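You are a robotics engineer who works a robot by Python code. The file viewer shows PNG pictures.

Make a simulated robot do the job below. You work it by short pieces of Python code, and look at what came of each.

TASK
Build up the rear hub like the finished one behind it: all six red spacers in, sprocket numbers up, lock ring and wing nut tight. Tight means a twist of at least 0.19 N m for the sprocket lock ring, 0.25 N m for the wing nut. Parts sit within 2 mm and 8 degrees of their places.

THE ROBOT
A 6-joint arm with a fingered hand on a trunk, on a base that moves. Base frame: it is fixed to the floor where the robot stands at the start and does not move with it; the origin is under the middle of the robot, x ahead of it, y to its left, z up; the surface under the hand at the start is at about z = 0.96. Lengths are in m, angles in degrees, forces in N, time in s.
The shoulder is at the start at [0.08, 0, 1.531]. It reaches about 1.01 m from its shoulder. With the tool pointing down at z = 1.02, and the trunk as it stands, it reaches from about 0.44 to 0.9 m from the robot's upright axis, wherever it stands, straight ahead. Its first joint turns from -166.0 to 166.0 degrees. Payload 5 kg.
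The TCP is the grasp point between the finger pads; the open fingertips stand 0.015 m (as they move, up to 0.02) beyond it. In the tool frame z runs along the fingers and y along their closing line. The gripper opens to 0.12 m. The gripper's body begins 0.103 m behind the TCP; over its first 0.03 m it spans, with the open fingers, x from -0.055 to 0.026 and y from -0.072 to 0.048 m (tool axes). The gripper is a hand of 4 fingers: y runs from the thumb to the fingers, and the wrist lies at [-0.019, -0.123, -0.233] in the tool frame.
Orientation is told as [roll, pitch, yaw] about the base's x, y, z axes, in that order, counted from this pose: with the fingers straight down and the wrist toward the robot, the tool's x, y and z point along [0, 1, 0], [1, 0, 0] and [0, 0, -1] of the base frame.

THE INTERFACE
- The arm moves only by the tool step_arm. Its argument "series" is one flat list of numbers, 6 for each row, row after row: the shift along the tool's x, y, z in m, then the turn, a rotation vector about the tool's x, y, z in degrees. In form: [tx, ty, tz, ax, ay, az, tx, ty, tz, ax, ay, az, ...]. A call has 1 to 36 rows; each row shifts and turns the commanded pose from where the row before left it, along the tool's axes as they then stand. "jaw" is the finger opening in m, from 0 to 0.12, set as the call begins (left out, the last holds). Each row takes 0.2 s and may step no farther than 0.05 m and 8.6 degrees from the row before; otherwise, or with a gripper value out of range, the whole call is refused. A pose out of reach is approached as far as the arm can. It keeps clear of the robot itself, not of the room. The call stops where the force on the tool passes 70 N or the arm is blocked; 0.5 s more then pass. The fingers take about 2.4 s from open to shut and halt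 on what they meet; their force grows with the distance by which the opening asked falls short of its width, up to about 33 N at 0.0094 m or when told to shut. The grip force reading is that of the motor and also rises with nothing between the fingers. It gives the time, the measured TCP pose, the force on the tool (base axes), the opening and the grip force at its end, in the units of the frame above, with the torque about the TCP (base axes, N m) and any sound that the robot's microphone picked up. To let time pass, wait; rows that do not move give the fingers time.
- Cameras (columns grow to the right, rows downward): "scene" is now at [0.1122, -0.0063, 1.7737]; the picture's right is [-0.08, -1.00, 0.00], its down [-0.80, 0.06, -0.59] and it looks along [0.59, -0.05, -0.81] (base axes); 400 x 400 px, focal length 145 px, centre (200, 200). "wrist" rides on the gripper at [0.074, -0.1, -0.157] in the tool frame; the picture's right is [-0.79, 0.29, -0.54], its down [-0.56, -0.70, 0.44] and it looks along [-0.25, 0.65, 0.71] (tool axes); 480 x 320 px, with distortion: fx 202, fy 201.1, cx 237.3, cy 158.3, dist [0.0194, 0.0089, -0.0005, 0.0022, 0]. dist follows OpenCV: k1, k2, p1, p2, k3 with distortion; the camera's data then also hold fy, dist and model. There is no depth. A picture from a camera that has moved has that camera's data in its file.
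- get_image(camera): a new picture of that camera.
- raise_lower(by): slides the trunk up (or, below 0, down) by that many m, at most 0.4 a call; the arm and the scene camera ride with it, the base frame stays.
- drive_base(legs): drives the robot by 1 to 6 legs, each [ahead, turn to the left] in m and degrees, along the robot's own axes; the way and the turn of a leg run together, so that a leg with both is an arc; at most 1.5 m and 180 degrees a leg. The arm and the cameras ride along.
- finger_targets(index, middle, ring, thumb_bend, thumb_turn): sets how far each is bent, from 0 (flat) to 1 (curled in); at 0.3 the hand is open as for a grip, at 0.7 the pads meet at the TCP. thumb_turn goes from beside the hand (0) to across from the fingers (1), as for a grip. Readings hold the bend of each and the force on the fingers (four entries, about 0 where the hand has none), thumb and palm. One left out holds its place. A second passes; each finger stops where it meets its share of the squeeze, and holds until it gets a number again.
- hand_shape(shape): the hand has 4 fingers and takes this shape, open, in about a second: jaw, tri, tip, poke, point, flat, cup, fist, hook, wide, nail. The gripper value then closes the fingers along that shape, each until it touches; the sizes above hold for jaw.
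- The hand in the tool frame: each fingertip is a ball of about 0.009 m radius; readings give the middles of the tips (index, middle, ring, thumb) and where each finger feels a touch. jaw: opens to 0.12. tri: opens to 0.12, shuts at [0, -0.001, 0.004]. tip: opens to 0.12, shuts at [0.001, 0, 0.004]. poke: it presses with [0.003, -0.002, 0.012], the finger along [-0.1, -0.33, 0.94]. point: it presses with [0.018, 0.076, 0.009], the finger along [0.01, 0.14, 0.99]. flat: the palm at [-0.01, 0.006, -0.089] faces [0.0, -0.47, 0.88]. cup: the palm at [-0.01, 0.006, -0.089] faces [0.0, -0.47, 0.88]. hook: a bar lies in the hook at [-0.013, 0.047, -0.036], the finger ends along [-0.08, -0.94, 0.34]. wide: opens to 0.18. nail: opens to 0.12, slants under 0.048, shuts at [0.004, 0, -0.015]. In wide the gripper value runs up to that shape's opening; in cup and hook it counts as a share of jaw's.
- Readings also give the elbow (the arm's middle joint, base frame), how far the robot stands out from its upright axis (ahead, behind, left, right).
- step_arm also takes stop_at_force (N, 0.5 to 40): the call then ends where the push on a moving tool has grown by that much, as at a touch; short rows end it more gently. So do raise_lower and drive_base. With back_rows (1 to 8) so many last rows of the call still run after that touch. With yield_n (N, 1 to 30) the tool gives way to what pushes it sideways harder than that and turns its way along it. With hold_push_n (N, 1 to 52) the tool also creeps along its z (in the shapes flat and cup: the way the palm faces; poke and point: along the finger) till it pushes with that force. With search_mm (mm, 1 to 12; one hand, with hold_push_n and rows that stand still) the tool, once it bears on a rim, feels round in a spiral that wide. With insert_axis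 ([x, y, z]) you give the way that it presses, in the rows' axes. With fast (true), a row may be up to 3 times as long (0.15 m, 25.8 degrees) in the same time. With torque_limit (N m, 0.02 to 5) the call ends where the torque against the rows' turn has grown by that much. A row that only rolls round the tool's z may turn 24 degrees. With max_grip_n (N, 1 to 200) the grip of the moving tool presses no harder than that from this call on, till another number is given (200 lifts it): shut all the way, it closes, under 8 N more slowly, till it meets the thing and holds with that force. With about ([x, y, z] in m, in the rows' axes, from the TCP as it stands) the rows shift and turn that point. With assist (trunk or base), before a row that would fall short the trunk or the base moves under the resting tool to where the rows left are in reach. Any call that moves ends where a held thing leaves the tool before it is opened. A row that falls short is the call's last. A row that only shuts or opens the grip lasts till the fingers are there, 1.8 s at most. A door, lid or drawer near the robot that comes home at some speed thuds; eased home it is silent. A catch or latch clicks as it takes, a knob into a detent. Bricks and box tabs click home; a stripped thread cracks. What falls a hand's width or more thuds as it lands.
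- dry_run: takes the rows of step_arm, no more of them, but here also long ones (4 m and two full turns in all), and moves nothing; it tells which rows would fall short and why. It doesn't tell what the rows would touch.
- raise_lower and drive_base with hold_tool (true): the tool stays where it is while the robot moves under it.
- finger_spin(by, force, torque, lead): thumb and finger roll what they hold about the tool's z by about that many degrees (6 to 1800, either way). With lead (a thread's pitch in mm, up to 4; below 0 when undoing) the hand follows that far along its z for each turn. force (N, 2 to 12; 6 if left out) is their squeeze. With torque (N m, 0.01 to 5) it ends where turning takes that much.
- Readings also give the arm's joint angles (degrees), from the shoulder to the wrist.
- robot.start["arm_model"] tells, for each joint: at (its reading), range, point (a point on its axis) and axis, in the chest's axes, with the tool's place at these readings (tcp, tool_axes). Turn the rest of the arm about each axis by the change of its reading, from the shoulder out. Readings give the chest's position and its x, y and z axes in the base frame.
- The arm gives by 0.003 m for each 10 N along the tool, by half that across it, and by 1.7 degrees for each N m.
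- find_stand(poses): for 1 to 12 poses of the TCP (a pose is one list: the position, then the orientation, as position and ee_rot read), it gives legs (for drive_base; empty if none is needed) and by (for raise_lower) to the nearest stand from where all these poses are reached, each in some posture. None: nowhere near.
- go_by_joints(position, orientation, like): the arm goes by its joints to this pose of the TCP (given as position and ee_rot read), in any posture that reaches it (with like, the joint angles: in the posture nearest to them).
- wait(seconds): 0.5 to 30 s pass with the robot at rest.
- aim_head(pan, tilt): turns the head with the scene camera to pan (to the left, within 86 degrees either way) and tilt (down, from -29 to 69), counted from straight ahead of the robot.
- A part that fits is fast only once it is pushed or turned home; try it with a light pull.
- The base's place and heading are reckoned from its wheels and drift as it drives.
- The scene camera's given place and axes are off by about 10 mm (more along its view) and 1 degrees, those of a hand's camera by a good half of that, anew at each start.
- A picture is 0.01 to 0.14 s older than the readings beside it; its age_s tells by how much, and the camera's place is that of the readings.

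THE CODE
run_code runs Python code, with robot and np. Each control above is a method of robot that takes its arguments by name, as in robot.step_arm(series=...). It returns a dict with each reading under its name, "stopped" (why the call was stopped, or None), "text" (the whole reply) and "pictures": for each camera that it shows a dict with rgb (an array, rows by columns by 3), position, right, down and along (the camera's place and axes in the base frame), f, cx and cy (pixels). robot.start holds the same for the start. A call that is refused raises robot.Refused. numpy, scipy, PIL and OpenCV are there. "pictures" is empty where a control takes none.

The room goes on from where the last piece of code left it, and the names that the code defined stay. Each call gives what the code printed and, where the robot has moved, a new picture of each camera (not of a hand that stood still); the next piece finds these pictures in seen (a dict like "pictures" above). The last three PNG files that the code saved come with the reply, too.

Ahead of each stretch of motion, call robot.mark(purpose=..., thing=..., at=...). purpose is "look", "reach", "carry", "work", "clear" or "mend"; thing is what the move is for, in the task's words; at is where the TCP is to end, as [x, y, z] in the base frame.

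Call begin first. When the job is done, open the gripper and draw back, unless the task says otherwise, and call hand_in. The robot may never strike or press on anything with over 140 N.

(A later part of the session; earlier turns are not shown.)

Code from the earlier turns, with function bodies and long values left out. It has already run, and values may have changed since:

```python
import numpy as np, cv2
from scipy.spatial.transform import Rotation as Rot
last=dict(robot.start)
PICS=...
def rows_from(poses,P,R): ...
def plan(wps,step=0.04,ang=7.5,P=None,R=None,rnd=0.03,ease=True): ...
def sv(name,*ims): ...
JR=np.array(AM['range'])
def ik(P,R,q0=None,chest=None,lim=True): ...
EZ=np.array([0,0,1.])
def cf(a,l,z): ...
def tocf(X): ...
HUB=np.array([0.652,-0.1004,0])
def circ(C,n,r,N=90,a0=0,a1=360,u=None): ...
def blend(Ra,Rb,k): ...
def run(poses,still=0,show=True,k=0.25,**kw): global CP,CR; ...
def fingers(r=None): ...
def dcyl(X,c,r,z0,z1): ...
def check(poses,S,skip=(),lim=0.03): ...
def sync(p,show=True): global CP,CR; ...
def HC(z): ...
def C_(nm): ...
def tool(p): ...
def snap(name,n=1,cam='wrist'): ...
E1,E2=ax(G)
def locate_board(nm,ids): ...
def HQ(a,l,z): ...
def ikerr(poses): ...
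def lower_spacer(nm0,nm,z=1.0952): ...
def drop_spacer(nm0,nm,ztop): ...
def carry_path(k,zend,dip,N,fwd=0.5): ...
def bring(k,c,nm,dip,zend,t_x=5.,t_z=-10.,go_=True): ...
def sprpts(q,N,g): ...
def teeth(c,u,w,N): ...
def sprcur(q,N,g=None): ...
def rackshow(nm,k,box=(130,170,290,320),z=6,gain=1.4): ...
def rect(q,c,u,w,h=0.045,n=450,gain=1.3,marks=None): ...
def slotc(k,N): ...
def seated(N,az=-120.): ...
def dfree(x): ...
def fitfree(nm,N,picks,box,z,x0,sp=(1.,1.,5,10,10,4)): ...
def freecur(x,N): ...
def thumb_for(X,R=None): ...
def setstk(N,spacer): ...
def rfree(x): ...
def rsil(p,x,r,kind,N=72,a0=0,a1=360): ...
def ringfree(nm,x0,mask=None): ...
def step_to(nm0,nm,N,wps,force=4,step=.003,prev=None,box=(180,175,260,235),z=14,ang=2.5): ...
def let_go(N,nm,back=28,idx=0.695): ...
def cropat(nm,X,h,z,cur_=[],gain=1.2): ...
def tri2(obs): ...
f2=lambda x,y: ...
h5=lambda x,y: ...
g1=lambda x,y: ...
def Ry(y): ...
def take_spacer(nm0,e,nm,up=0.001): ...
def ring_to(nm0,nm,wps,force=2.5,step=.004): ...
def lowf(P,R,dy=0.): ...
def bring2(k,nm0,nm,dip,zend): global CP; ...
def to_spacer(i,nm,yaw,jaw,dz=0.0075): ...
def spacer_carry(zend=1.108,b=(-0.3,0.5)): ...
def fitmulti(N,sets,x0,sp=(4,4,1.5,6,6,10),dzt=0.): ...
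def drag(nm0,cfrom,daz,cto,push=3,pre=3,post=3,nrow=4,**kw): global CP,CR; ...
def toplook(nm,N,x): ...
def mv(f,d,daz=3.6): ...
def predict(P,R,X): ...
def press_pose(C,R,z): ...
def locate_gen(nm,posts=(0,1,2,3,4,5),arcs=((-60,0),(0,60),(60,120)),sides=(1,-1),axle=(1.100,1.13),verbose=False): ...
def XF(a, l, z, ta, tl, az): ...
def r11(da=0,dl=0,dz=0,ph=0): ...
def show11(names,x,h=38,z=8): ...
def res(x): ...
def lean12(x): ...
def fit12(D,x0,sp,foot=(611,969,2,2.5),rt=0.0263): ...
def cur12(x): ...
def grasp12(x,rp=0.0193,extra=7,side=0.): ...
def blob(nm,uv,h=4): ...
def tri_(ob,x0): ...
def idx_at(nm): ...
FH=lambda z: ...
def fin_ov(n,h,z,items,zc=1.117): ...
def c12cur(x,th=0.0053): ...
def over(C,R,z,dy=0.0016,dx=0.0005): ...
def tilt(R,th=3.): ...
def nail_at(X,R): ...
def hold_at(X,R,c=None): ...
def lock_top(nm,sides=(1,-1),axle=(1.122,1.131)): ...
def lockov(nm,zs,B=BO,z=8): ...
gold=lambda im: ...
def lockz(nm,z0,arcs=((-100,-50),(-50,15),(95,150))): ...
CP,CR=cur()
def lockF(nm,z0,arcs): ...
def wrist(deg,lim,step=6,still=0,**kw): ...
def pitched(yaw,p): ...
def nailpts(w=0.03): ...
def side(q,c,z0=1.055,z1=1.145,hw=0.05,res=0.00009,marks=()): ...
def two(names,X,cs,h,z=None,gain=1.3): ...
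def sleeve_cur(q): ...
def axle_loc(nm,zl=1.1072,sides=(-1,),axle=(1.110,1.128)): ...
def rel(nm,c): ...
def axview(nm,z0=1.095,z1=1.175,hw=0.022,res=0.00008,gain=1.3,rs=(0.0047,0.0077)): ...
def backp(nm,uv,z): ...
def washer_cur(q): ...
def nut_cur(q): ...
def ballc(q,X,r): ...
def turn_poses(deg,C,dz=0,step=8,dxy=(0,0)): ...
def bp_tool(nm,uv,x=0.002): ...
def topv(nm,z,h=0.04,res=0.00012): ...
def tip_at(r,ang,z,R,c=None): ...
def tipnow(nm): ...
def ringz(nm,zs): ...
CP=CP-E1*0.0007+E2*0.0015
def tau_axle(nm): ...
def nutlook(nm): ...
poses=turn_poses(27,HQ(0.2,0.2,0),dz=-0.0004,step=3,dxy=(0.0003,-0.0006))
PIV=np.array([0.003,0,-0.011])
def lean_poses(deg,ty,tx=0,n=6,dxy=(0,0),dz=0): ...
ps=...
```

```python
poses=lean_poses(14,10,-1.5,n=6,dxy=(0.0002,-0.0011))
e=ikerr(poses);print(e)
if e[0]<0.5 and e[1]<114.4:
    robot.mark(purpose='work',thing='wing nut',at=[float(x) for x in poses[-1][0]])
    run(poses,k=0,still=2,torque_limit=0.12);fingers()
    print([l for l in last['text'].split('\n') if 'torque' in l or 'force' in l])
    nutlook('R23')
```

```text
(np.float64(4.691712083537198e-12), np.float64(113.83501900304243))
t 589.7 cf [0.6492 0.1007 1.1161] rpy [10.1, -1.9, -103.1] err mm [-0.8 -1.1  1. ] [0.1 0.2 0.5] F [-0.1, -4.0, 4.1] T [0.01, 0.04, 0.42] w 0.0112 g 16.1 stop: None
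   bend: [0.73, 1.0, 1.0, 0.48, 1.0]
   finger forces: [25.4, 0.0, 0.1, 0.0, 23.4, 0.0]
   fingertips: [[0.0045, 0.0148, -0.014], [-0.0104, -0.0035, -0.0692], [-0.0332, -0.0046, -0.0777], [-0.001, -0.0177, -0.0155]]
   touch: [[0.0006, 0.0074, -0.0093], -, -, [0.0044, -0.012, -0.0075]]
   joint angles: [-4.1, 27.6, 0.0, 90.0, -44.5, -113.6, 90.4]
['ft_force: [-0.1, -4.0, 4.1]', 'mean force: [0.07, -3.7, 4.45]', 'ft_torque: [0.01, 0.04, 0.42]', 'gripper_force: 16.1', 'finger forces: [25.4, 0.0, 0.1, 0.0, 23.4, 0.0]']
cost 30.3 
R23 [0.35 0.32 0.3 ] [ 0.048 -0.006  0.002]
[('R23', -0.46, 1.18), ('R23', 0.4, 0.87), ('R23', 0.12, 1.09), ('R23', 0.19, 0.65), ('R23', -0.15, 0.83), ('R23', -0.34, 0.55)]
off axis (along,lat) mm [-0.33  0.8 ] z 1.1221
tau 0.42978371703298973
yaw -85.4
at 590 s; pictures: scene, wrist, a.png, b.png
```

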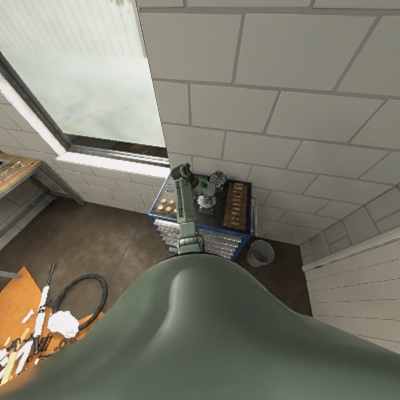

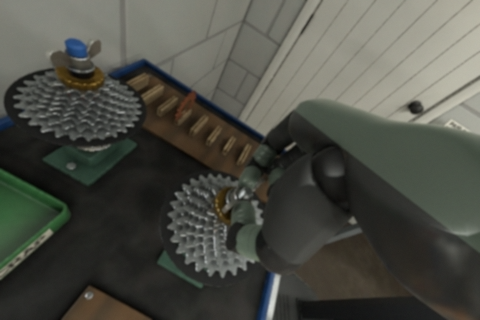

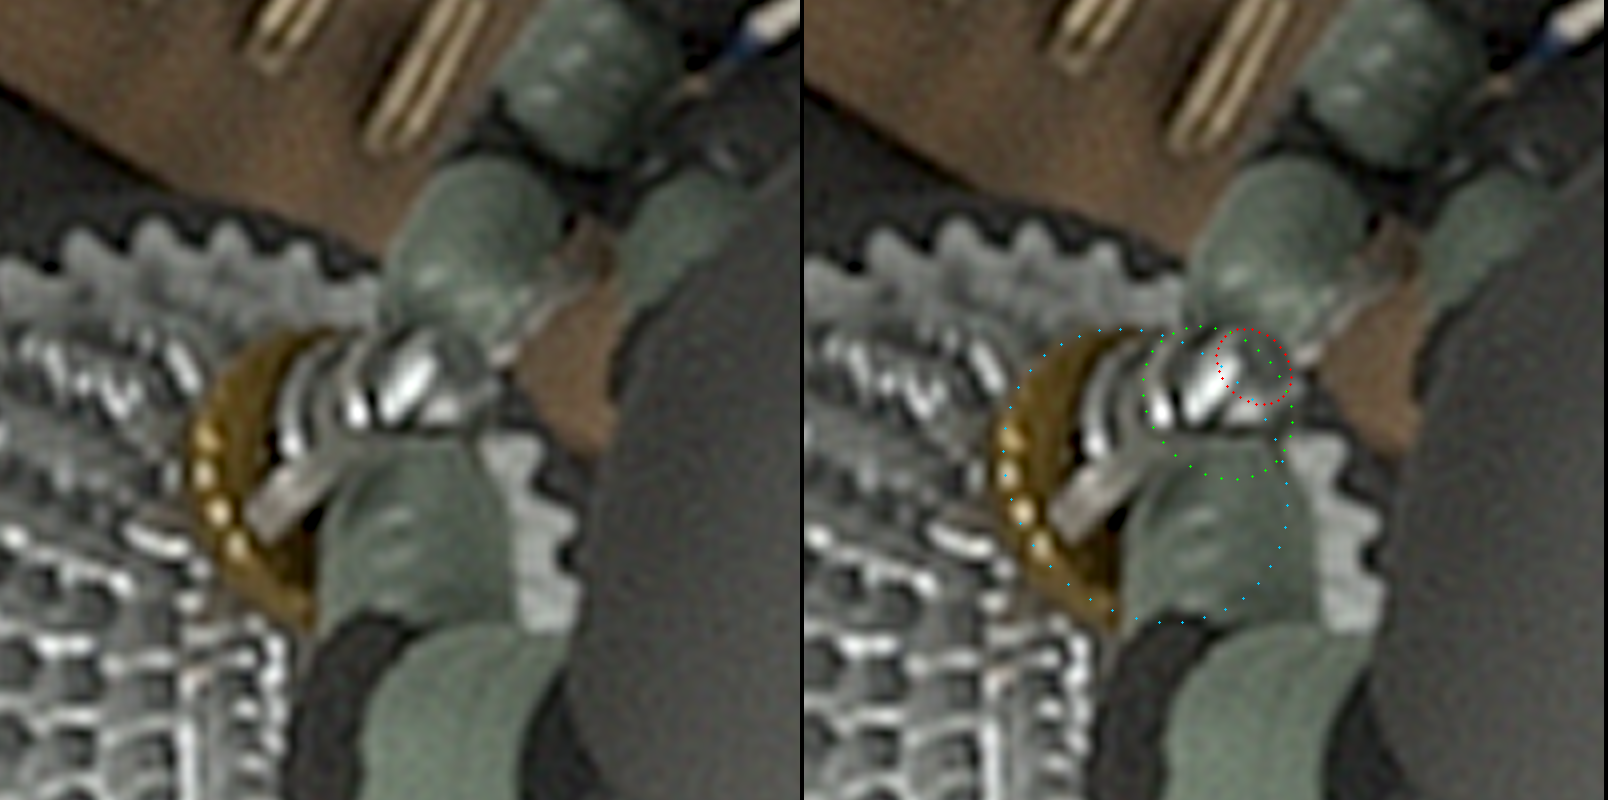

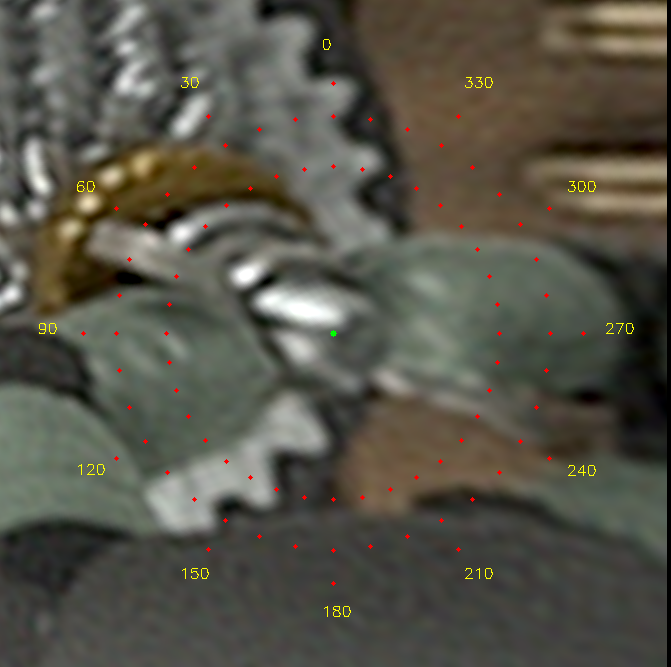

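```python
print([l for l in last['text'].split('\n') if 'sound' in l.lower() or 'heard' in l.lower()])
CAP=cf(0.6882,0.3258,0.975)
def capc(X=None,r=.0074,h=.0088):
    X=CAP if X is None else X
    return [circ(X,EZ,r,30),circ(X-EZ*h,EZ,r,30)]
names=['Q3','R1','R4','R10','R16','R20']
sv('a.png',two(names,CAP,capc(),[14]*6))
CAN=np.array([0.8535,0.085,0])
ims=[]
for nm in('R4','R10','R14'):
    ims.append(cropat(nm,CAN+EZ*1.03,60,5,[circ(CAN+EZ*0.96,EZ,.027,40),circ(CAN+EZ*1.10,EZ,.027,40),circ(CAN+EZ*0.96,EZ,.036,40)]))
sv('b.png',*ims)
sv('c.png',*[cropat(nm,FH(1.125),32,9,[circ(FH(1.138),EZ,.0074,30),circ(FH(1.1275),EZ,.0074,30),circ(FH(1.107),EZ,.0196,40)]) for nm in('R22','R23','R17')])
```

```text
[]
at 590 s; pictures: a.png, b.png, c.png
```

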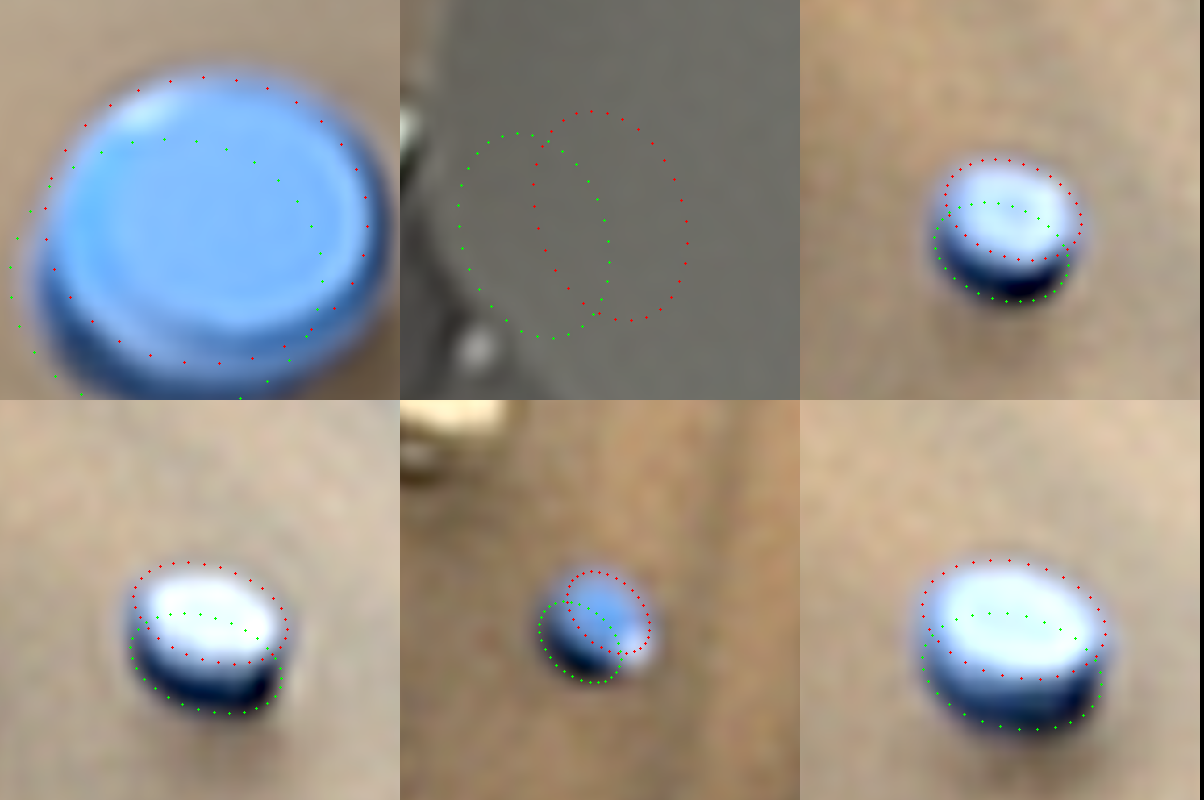

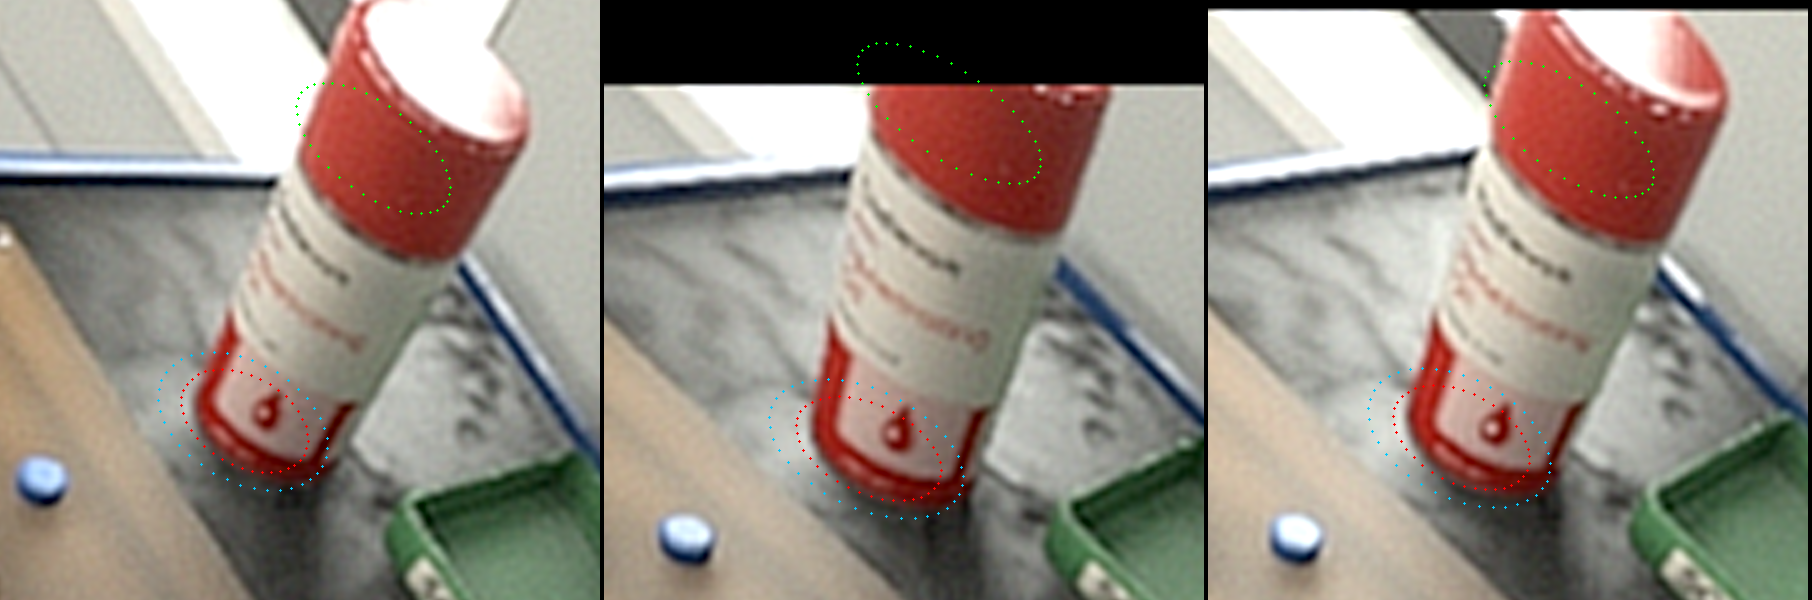

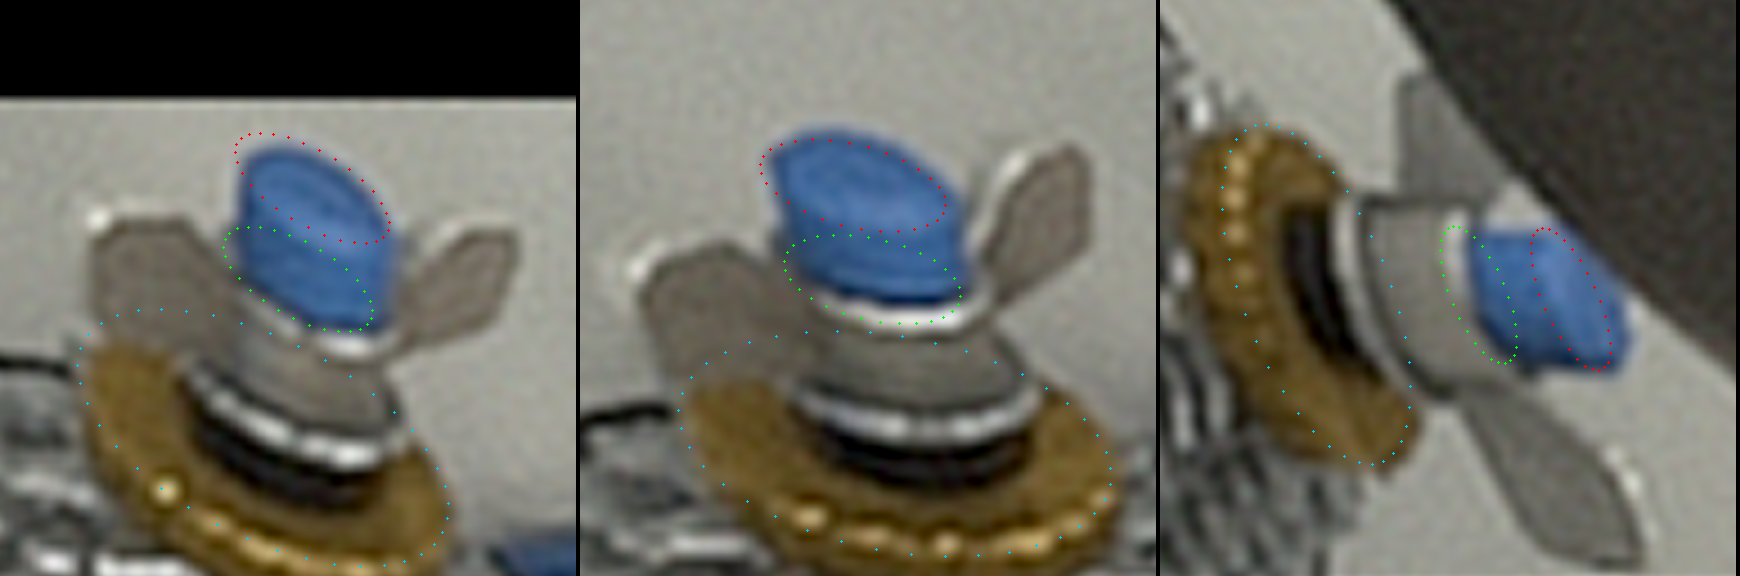

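```python
sync(PICS['R23'])
Rk=Ry(14);NK=np.array([0.0036,0,-0.0045])
CAPB=cf(0.6882,0.3258,0.9665)
Ppre=CAPB+EZ*0.016-Rk@NK
P0=CP.copy()
w1=(P0+EZ*0.003,blend(CR,Ry(-68),0.35))
wps=[(P0+EZ*0.016,tilt(Ry(-72),6)),(P0+EZ*0.036+E2*0.004,tilt(Ry(-58),3)),(cf(0.655,0.19,1.145),Ry(-30)),(cf(0.668,0.29,1.07),Ry(2)),(Ppre+EZ*0.02-E1*0.004,Rk),(Ppre,Rk)]
poses=[(P0,CR),w1]+plan(wps,0.035,7.5,*w1,rnd=0.012)
S=nailpts(0.028)
check(poses,S,lim=0.04);print(ikerr(poses))
for P,R in poses:
    X=P+S[:,:3]@R.T
    print(tocf(P),np.degrees(np.arctan2(R[:,1]@E2,R[:,1]@E1)).round(0),'can',(dcyl(X,[0.861,0.083],0.029,0.95,1.15)-S[:,3]).min().round(3),'nut',(dcyl(X,HUB,0.027,1.1,1.137)-S[:,3]).min().round(3))
```

```text
cam-pose minus cmd [-0.85  2.07  1.54] [0.2  0.12 0.44]
rows 17 near: {'table': (0.018, 16), 'can': (0.006, 16), 'hub': (0.006, 1), 'board': (-0.017, 16), 'stack': (0.014, 0)} ik err 0.0 q end [ -9.  26.   0.  70.  -9. -60.  14.] max dq [1. 1. 0. 7. 4. 7. 8.]
(np.float64(1.3200310787493453e-11), np.float64(113.8312446283304))
[0.6482 0.1037 1.1166] -85.0 can 0.162 nut -0.015
[0.6482 0.1037 1.1196] -79.0 can 0.161 nut -0.012
[0.6482 0.1037 1.1274] -75.0 can 0.171 nut -0.005
[0.6482 0.105  1.1388] -68.0 can 0.182 nut 0.007
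[0.6482 0.107  1.1491] -60.0 can 0.191 nut 0.017
[0.6494 0.122  1.1513] -53.0 can 0.192 nut 0.019
[0.6512 0.1436 1.1493] -46.0 can 0.19 nut 0.017
[0.653  0.1653 1.1473] -38.0 can 0.187 nut 0.027
[0.6548 0.1869 1.1447] -31.0 can 0.164 nut 0.046
[0.6576 0.2098 1.1302] -24.0 can 0.136 nut 0.053
[0.6606 0.2329 1.1128] -16.0 can 0.109 nut 0.064
[0.6636 0.256  1.0955] -9.0 can 0.083 nut 0.084
[0.6666 0.2791 1.0782] -1.0 can 0.061 nut 0.105
[0.6719 0.2973 1.0537] 5.0 can 0.045 nut 0.112
[0.6792 0.3111 1.0229] 10.0 can 0.032 nut 0.117
[0.6863 0.322  0.9915] 14.0 can 0.024 nut 0.116
[0.6891 0.3223 0.978 ] 14.0 can 0.021 nut 0.116
at 590 s; pictures: none, as the robot has not moved
```

```python
robot.mark(purpose='clear',thing='wing nut',at=[float(x) for x in poses[4][0]])
robot.mark(purpose='reach',thing='blue cap',at=[float(x) for x in Ppre])
run(poses,k=0,jaw=0.028);fingers()
snap('S1');locate_board('S1',range(6));q=C_('S1');P,R=tool(q)
print('cap bottom in tool',(R.T@(CAPB-P)).round(4),'yaw',np.degrees(np.arctan2(R[:,1]@E2,R[:,1]@E1)).round(1))
sv('a.png',cropat('S1',CAP,40,10,[]),cropat('S1',CAP,40,10,capc()))
```

```text
t 595.2 cf [0.6898 0.3189 0.9747] rpy [-0.3, 0.1, -4.4] err mm [-0.3 -3.5 -3.3] [-0.3  0.1 -0.6] F [-0.6, 0.1, 0.3] T [0.02, 0.0, 0.02] w 0.0274 g 0.0 stop: None
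   bend: [0.71, 0.93, 0.95, 0.48, 1.0]
   finger forces: [0.0, 0.1, 0.0, 0.0, 0.0, 0.1]
   fingertips: [[0.0045, 0.0233, -0.0147], [-0.0105, -0.0038, -0.056], [-0.0333, -0.0077, -0.0645], [0.0027, -0.0238, -0.0154]]
   joint angles: [-8.6, 26.4, 0.0, 69.7, -9.2, -60.3, 14.9]
S1 pose corr [ 0.36 -0.71 -1.29] [-0.03  0.01  0.05]
cap bottom in tool [ 0.008  -0.0003  0.0077] yaw 13.5
at 595 s; pictures: scene, wrist, a.png
```

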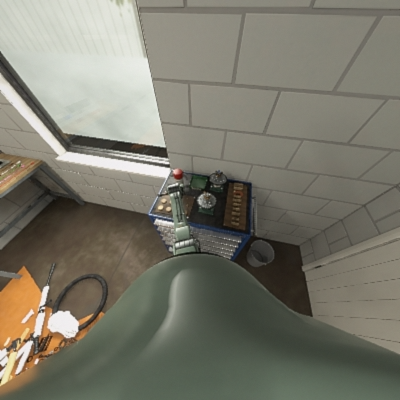

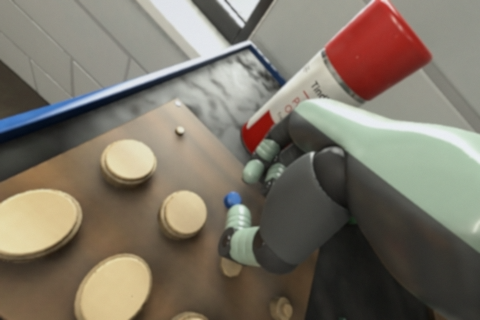

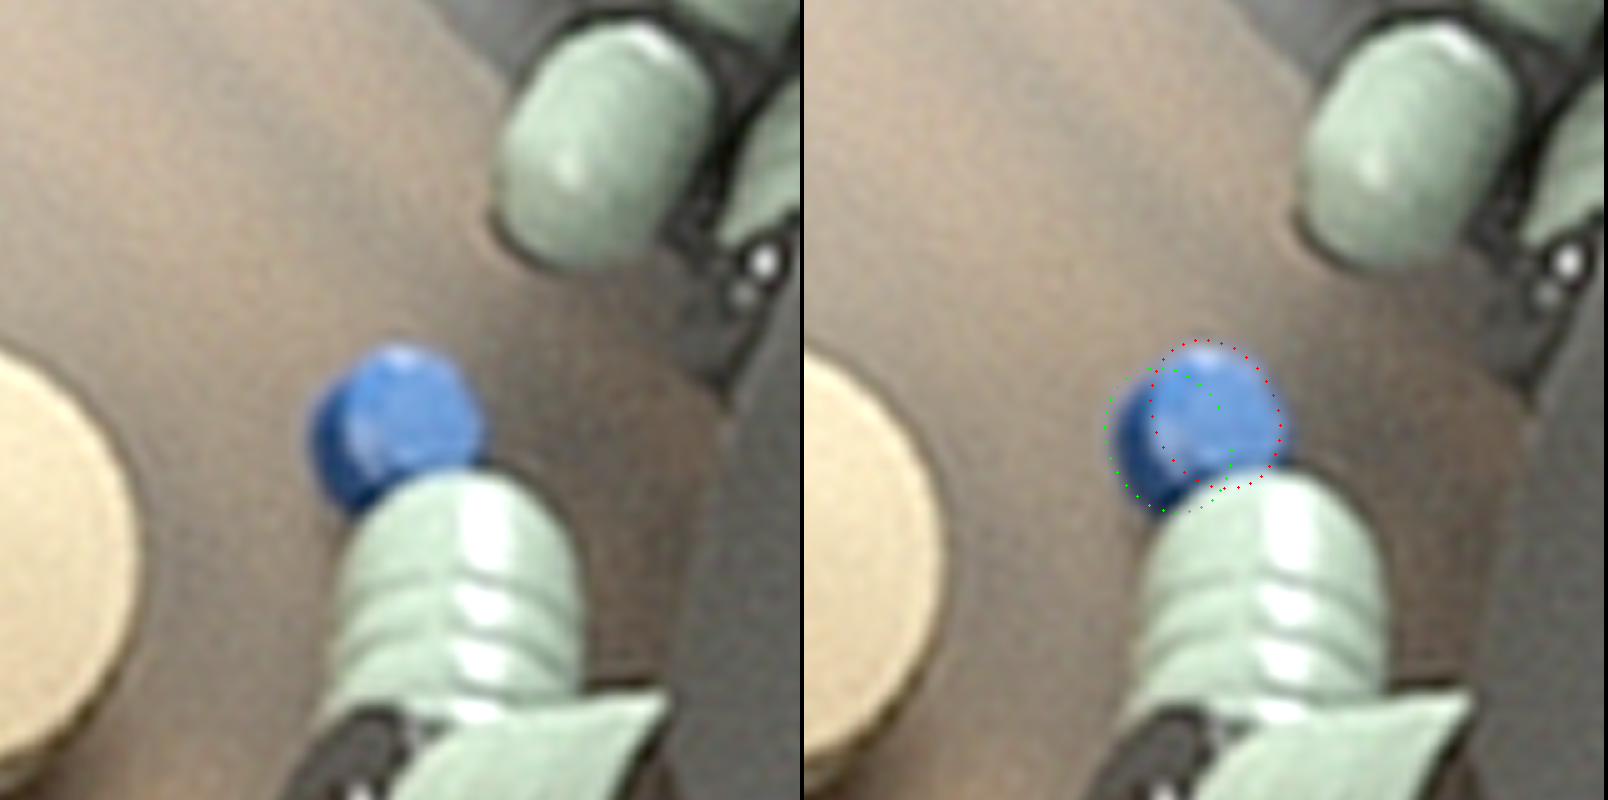

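```python
sync(PICS['S1'])
CAPB=CAPB-R[:,0]*0.0004;CAP=CAPB+EZ*0.0085
poses=[(CAPB+EZ*h-Rk@NK+off,Rk) for h,off in((0.008,-R[:,0]*0.0015),(0.0045,0),(0.0025,0),(0.001,0),(-0.0005,0),(-0.002,0))]
robot.mark(purpose='reach',thing='blue cap',at=[float(x) for x in CAPB-Rk@NK])
run(poses,k=0,jaw=0.024,stop_at_force=2);fingers()
snap('S2');locate_board('S2',range(6));q=C_('S2');P,R=tool(q)
print('cap bottom in tool',(R.T@(CAPB-P)).round(4))
sv('a.png',cropat('S2',CAP,40,10,[]),cropat('S2',CAP,40,10,capc(CAP)))
```

```text
cam-pose minus cmd [-0.1  -4.32 -3.78] [-0.28  0.06 -0.54]
t 597.6 cf [0.6915 0.3236 0.9625] rpy [0.3, 0.0, -3.8] err mm [2.7 0.9 2.5] [ 0.3 -0.   0. ] F [0.9, -0.1, 1.1] T [-0.01, -0.01, -0.01] w 0.0244 g 0.0 stop: stopped in row 6: the force on the tool changed by as much as was asked; the commanded pose now lies on the row's line, as far along as the tool got
   bend: [0.72, 0.93, 0.95, 0.48, 1.0]
   finger forces: [1.4, 0.0, 0.0, 0.1, 0.0, 0.0]
   fingertips: [[0.0043, 0.0204, -0.0157], [-0.0111, -0.0042, -0.0555], [-0.0334, -0.0081, -0.0661], [0.0031, -0.0222, -0.0173]]
   touch: [[0.009, 0.0156, -0.0055], -, -, -]
   joint angles: [-8.7, 26.7, 0.0, 67.1, -8.7, -57.8, 15.0]
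S2 pose corr [-0.29 -1.21 -1.17] [-0.04  0.03  0.  ]
cap bottom in tool [ 0.0026 -0.0016 -0.0046]
at 598 s; pictures: scene, wrist, a.png
```

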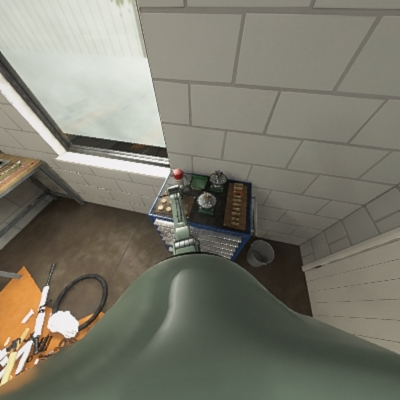

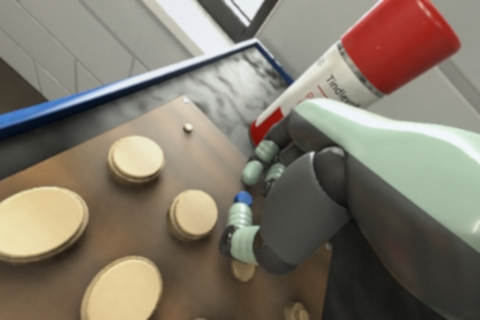

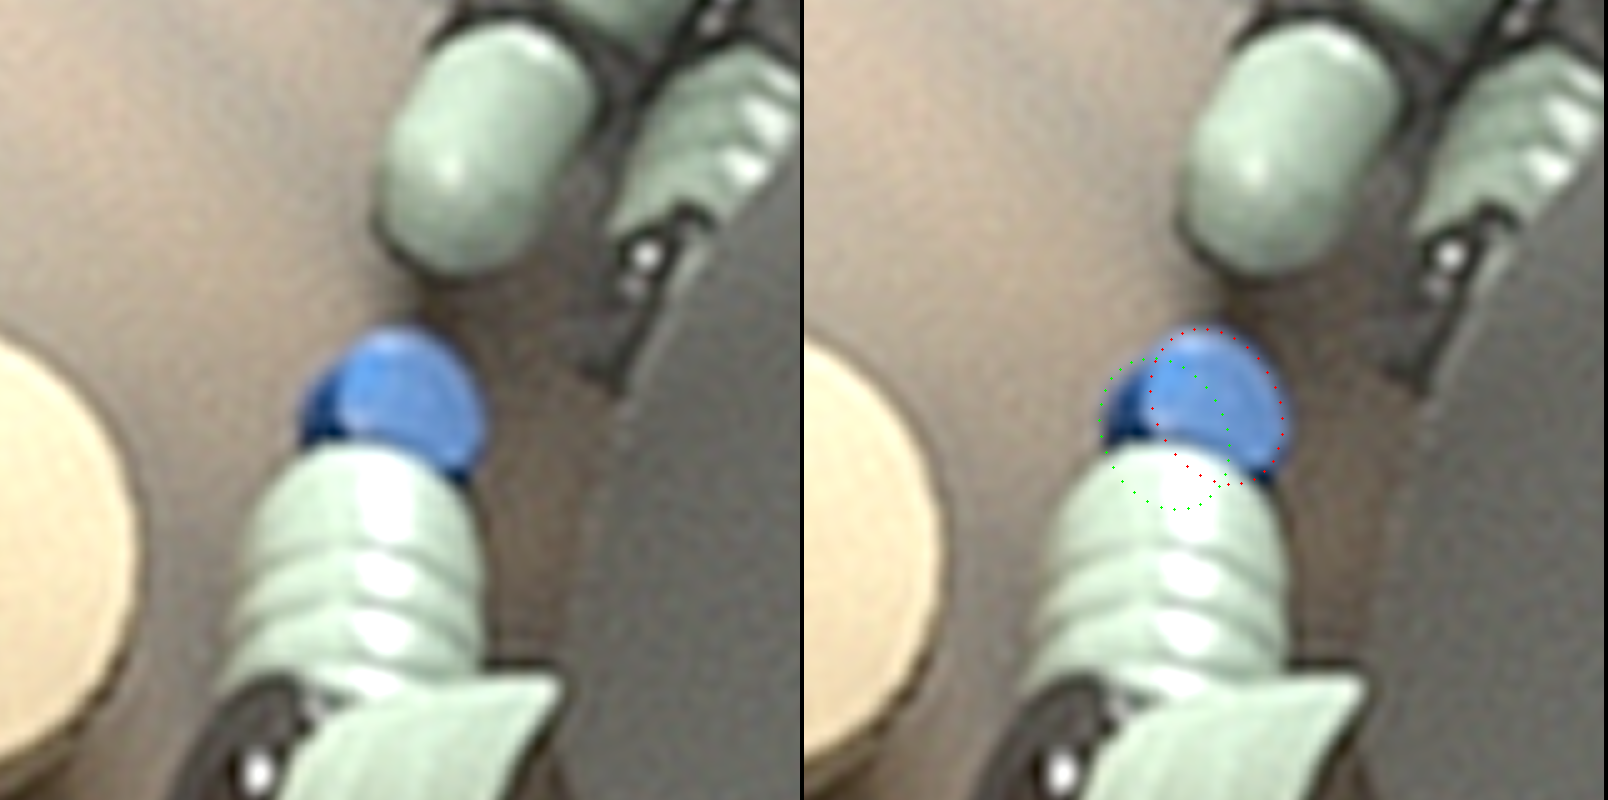

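```python
sync(PICS['S2'])
robot.mark(purpose='reach',thing='blue cap',at=[float(x) for x in CP])
run([(CP-CR[:,0]*0.0007-CR[:,1]*0.0011,CR)],still=6,k=0,jaw=0,max_grip_n=6,hold_push_n=2);fingers()
snap('S3');locate_board('S3',range(6));q=C_('S3');P,R=tool(q)
print('cap bottom in tool',(R.T@(CAPB-P)).round(4))
sv('a.png',cropat('S3',CAP,30,13,[]),cropat('S3',CAP,30,13,capc(CAP)))
```

```text
cam-pose minus cmd [-1.01  0.01 -0.63] [-0.03  0.01 -0.04]
t 599.5 cf [0.6905 0.3221 0.9616] rpy [0.3, 0.0, -3.8] err mm [ 0.8 -0.5 -0.3] [ 0. -0.  0.] F [0.6, 0.0, 3.1] T [0.0, 0.0, 0.02] w 0.0099 g 6.4 stop: None
   bend: [0.74, 1.0, 1.0, 0.48, 1.0]
   finger forces: [5.2, 0.0, 0.1, 0.1, 4.7, 0.1]
   fingertips: [[0.0047, 0.0122, -0.015], [-0.0114, -0.0048, -0.0669], [-0.0333, -0.0076, -0.0764], [0.0034, -0.0175, -0.0168]]
   touch: [[0.0024, 0.0049, -0.01], -, -, [0.0013, -0.0099, -0.0131]]
   joint angles: [-8.7, 26.5, 0.0, 67.3, -8.7, -57.7, 14.9]
S3 pose corr [ 0.4  -0.04 -0.77] [-0.01 -0.01  0.07]
cap bottom in tool [ 0.0039 -0.0005 -0.0054]
at 600 s; pictures: scene, wrist, a.png
```

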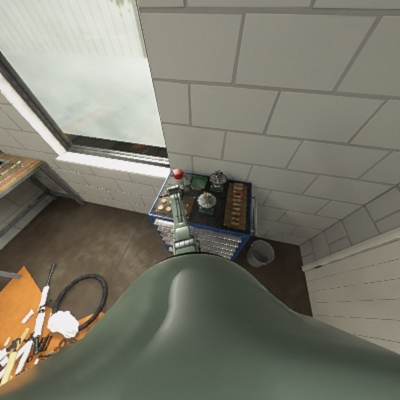

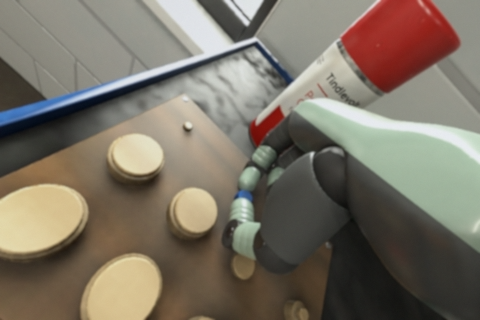

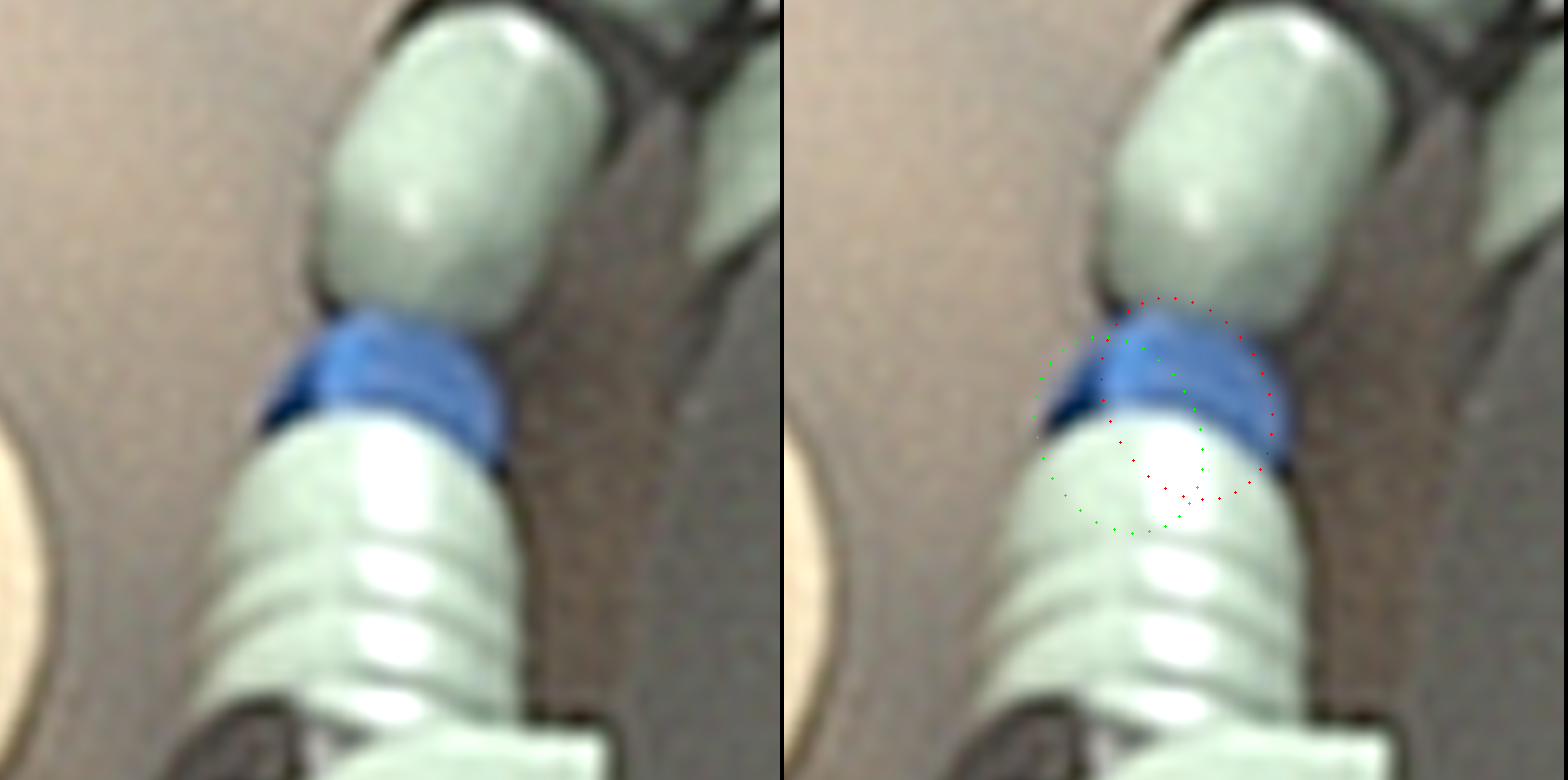

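```python
sync(PICS['S3'])
KB=np.array([0.0031,-0.0012,-0.0052])
robot.mark(purpose='carry',thing='blue cap',at=[float(x) for x in HC(1.129)-Ry(5)@KB])
poses=[(CP+EZ*h,Rk) for h in(0.005,0.012,0.020,0.028)]
run(poses,k=0,max_grip_n=6);fingers()
snap('S4');locate_board('S4',range(6));q=C_('S4');P,R=tool(q)
def cap_cur(q,KB_=None,ax=None):
    P,R=tool(q);b=P+R@(KB if KB_ is None else KB_);ax=R@(np.array([0,0,-1.]) if ax is None else ax)
    return [circ(b+ax*.0085,ax,.0074,36),circ(b,ax,.0072,36)]
sv('a.png',cropat('S4',P+R@KB,30,13,[]),cropat('S4',P+R@KB,30,13,cap_cur(q)))
q3=C_('S3');P3,R3_=tool(q3);q2=C_('S2');P2,R2_=tool(q2)
sv('b.png',cropat('S2',P2+R2_@KB,20,14,capc(CAP)),cropat('S3',P3+R3_@KB,20,14,cap_cur(q3)),cropat('S4',P+R@KB,20,14,cap_cur(q)))
```

```text
cam-pose minus cmd [-0.88 -0.12 -0.49] [-0.13  0.06 -0.18]
t 600.9 cf [0.6888 0.3224 0.9873] rpy [-0.2, 0.1, -3.9] err mm [-0.6  0.9 -1.8] [-0.2  0.1 -0.1] F [0.5, -0.2, -0.1] T [-0.06, -0.01, 0.02] w 0.0085 g 5.9 stop: None
   bend: [0.74, 1.0, 1.0, 0.48, 1.0]
   finger forces: [5.3, 0.0, 0.0, 0.0, 5.0, 0.0]
   fingertips: [[0.0057, 0.012, -0.0142], [-0.01, -0.0021, -0.0693], [-0.0342, -0.0055, -0.0778], [0.0028, -0.0172, -0.0172]]
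   touch: [[0.0021, 0.005, -0.0099], -, -, [0.0016, -0.01, -0.0125]]
   joint angles: [-9.0, 26.4, 0.0, 71.8, -9.0, -62.2, 14.4]
S4 pose corr [-1.29 -0.95 -0.71] [-0.03  0.06  0.02]
at 601 s; pictures: scene, wrist, a.png, b.png
```

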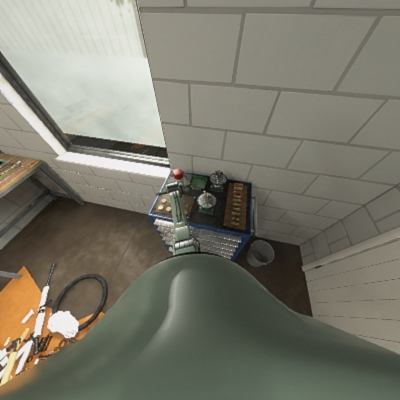

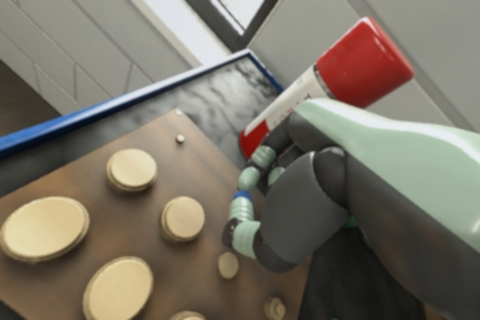

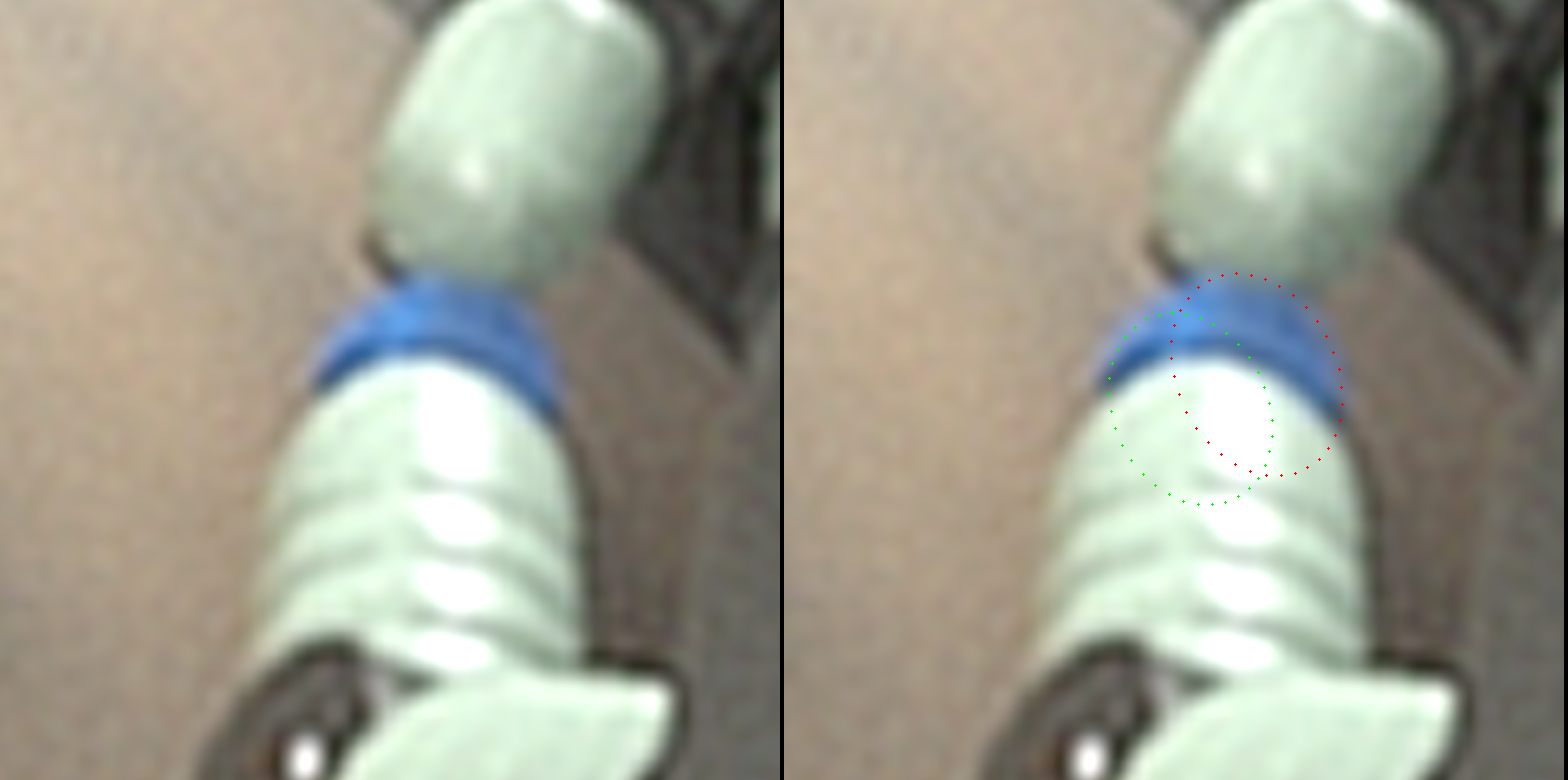

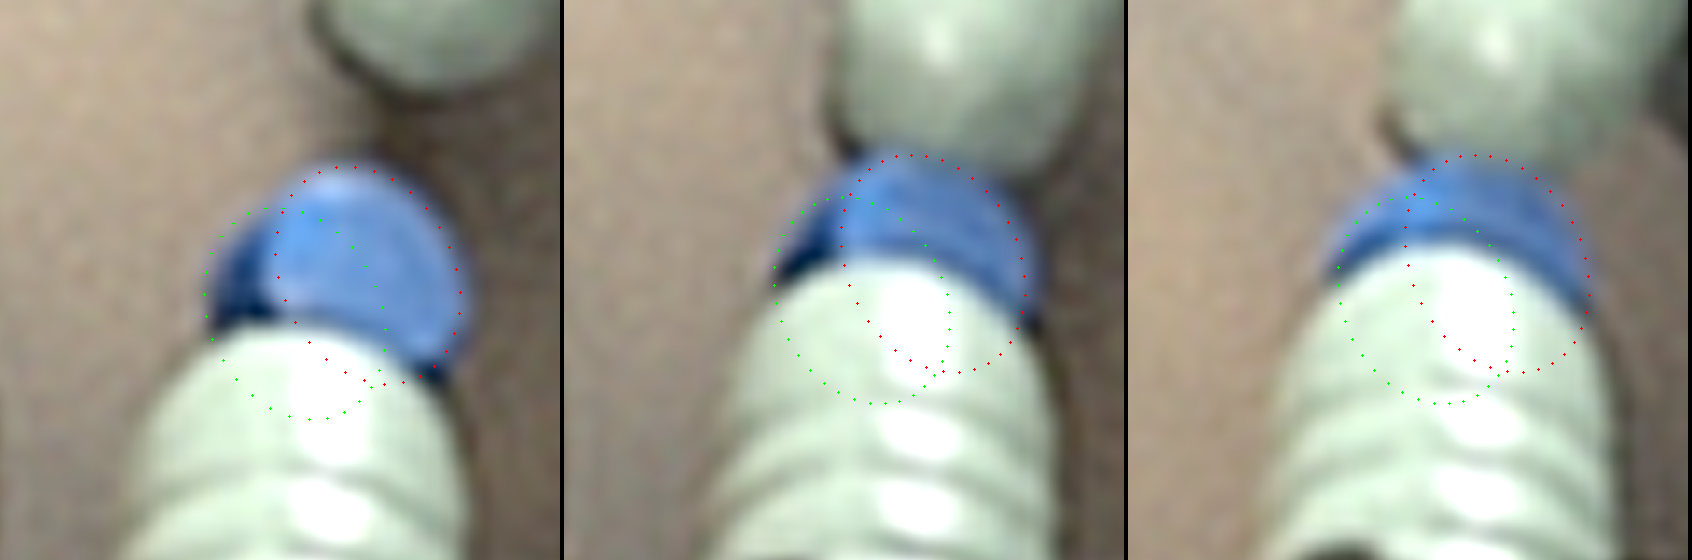

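```python
sync(PICS['S4'])
KB=np.array([0.0031,-0.0005,-0.0038])
Rp=Ry(6)
Pe,_=hold_at(HQ(-0.6,0.0,1.1415),Rp,KB)
wps=[(cf(0.672,0.312,1.05),Ry(13)),(cf(0.655,0.255,1.128),Ry(10)),(cf(0.650,0.165,1.160),Ry(7)),(Pe+[0,0,0.017],Rp),(Pe,Rp)]
poses=plan(wps,0.033,7,CP,CR,rnd=0.012)
check(poses,nailpts(0.012),lim=0.03);print(ikerr(poses),[tocf(P+R@KB) for P,R in poses[-4:]])
robot.mark(purpose='carry',thing='blue cap',at=[float(x) for x in hold_at(HC(1.1295),Rp,KB)[0]])
run(poses,k=0,max_grip_n=6);fingers()
def caplook(nm):
    snap(nm);axle_loc(nm,sides=());o,z=rel(nm,KB);q=C_(nm);P,R=tool(q)
    sv('a.png',cropat(nm,P+R@KB,32,12,[]),cropat(nm,P+R@KB,32,12,cap_cur(q)+[circ(HC(1.137),EZ,.0047,30),circ(HC(1.1275),EZ,.0097,30),circ(HC(1.107),EZ,.0196,40)]))
    sv('b.png',axview(nm,1.095,1.165,hw=0.028,res=0.00009,rs=(0.0047,0.0074)))
caplook('S5')
```

```text
cam-pose minus cmd [-0.75  0.77 -2.74] [-0.24  0.1  -0.17]
rows 12 near: {'can': (0.014, 0), 'hub': (0.014, 11), 'board': (0.009, 0)} ik err 0.0 q end [ 12.  19.   0. 110.   0. -92.  -0.] max dq [4. 1. 0. 6. 2. 5. 2.]
(np.float64(1.4332135857465561e-11), np.float64(95.11050160950134)) [array([0.6493, 0.1607, 1.1629]), array([0.6498, 0.1297, 1.1607]), array([0.6503, 0.1048, 1.1526]), array([0.6503, 0.1033, 1.1415])]
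t 604.4 cf [0.6554 0.1008 1.1415] rpy [0.0, 0.0, -11.6] err mm [ 4.2 -0.8  3.8] [0.  0.  0.2] F [-0.4, 0.0, 0.3] T [-0.06, -0.01, 0.01] w 0.0079 g 6.6 stop: None
   bend: [0.74, 1.0, 1.0, 0.48, 1.0]
   finger forces: [5.5, 0.0, 0.1, 0.1, 5.4, 0.0]
   fingertips: [[0.0046, 0.0115, -0.0135], [-0.01, -0.0021, -0.0693], [-0.0342, -0.0055, -0.0778], [0.0028, -0.0172, -0.0172]]
   touch: [[-0.0007, 0.0054, -0.0087], -, -, [0.0021, -0.0096, -0.0118]]
   joint angles: [12.2, 19.7, 0.0, 110.1, 0.3, -92.7, -0.6]
cost 30.8 
S5 [ 0.53 -0.45 -0.45] [-0.025  0.03   0.12 ]
[('S5', -0.5, 0.85), ('S5', 0.05, 0.85), ('S5', -0.21, 0.94), ('S5', 0.3, 0.82), ('S5', -0.1, 0.22), ('S5', 0.05, 0.41), ('S5', -0.11, 0.7), ('S5', -0.29, 0.32), ('S5', -0.25, 0.24)]
off axis (along,lat) mm [2.22 1.56] z 1.1453
right in view = [-0.52 -0.85] toward camera = [-0.85  0.52]
at 604 s; pictures: scene, wrist, a.png, b.png
```

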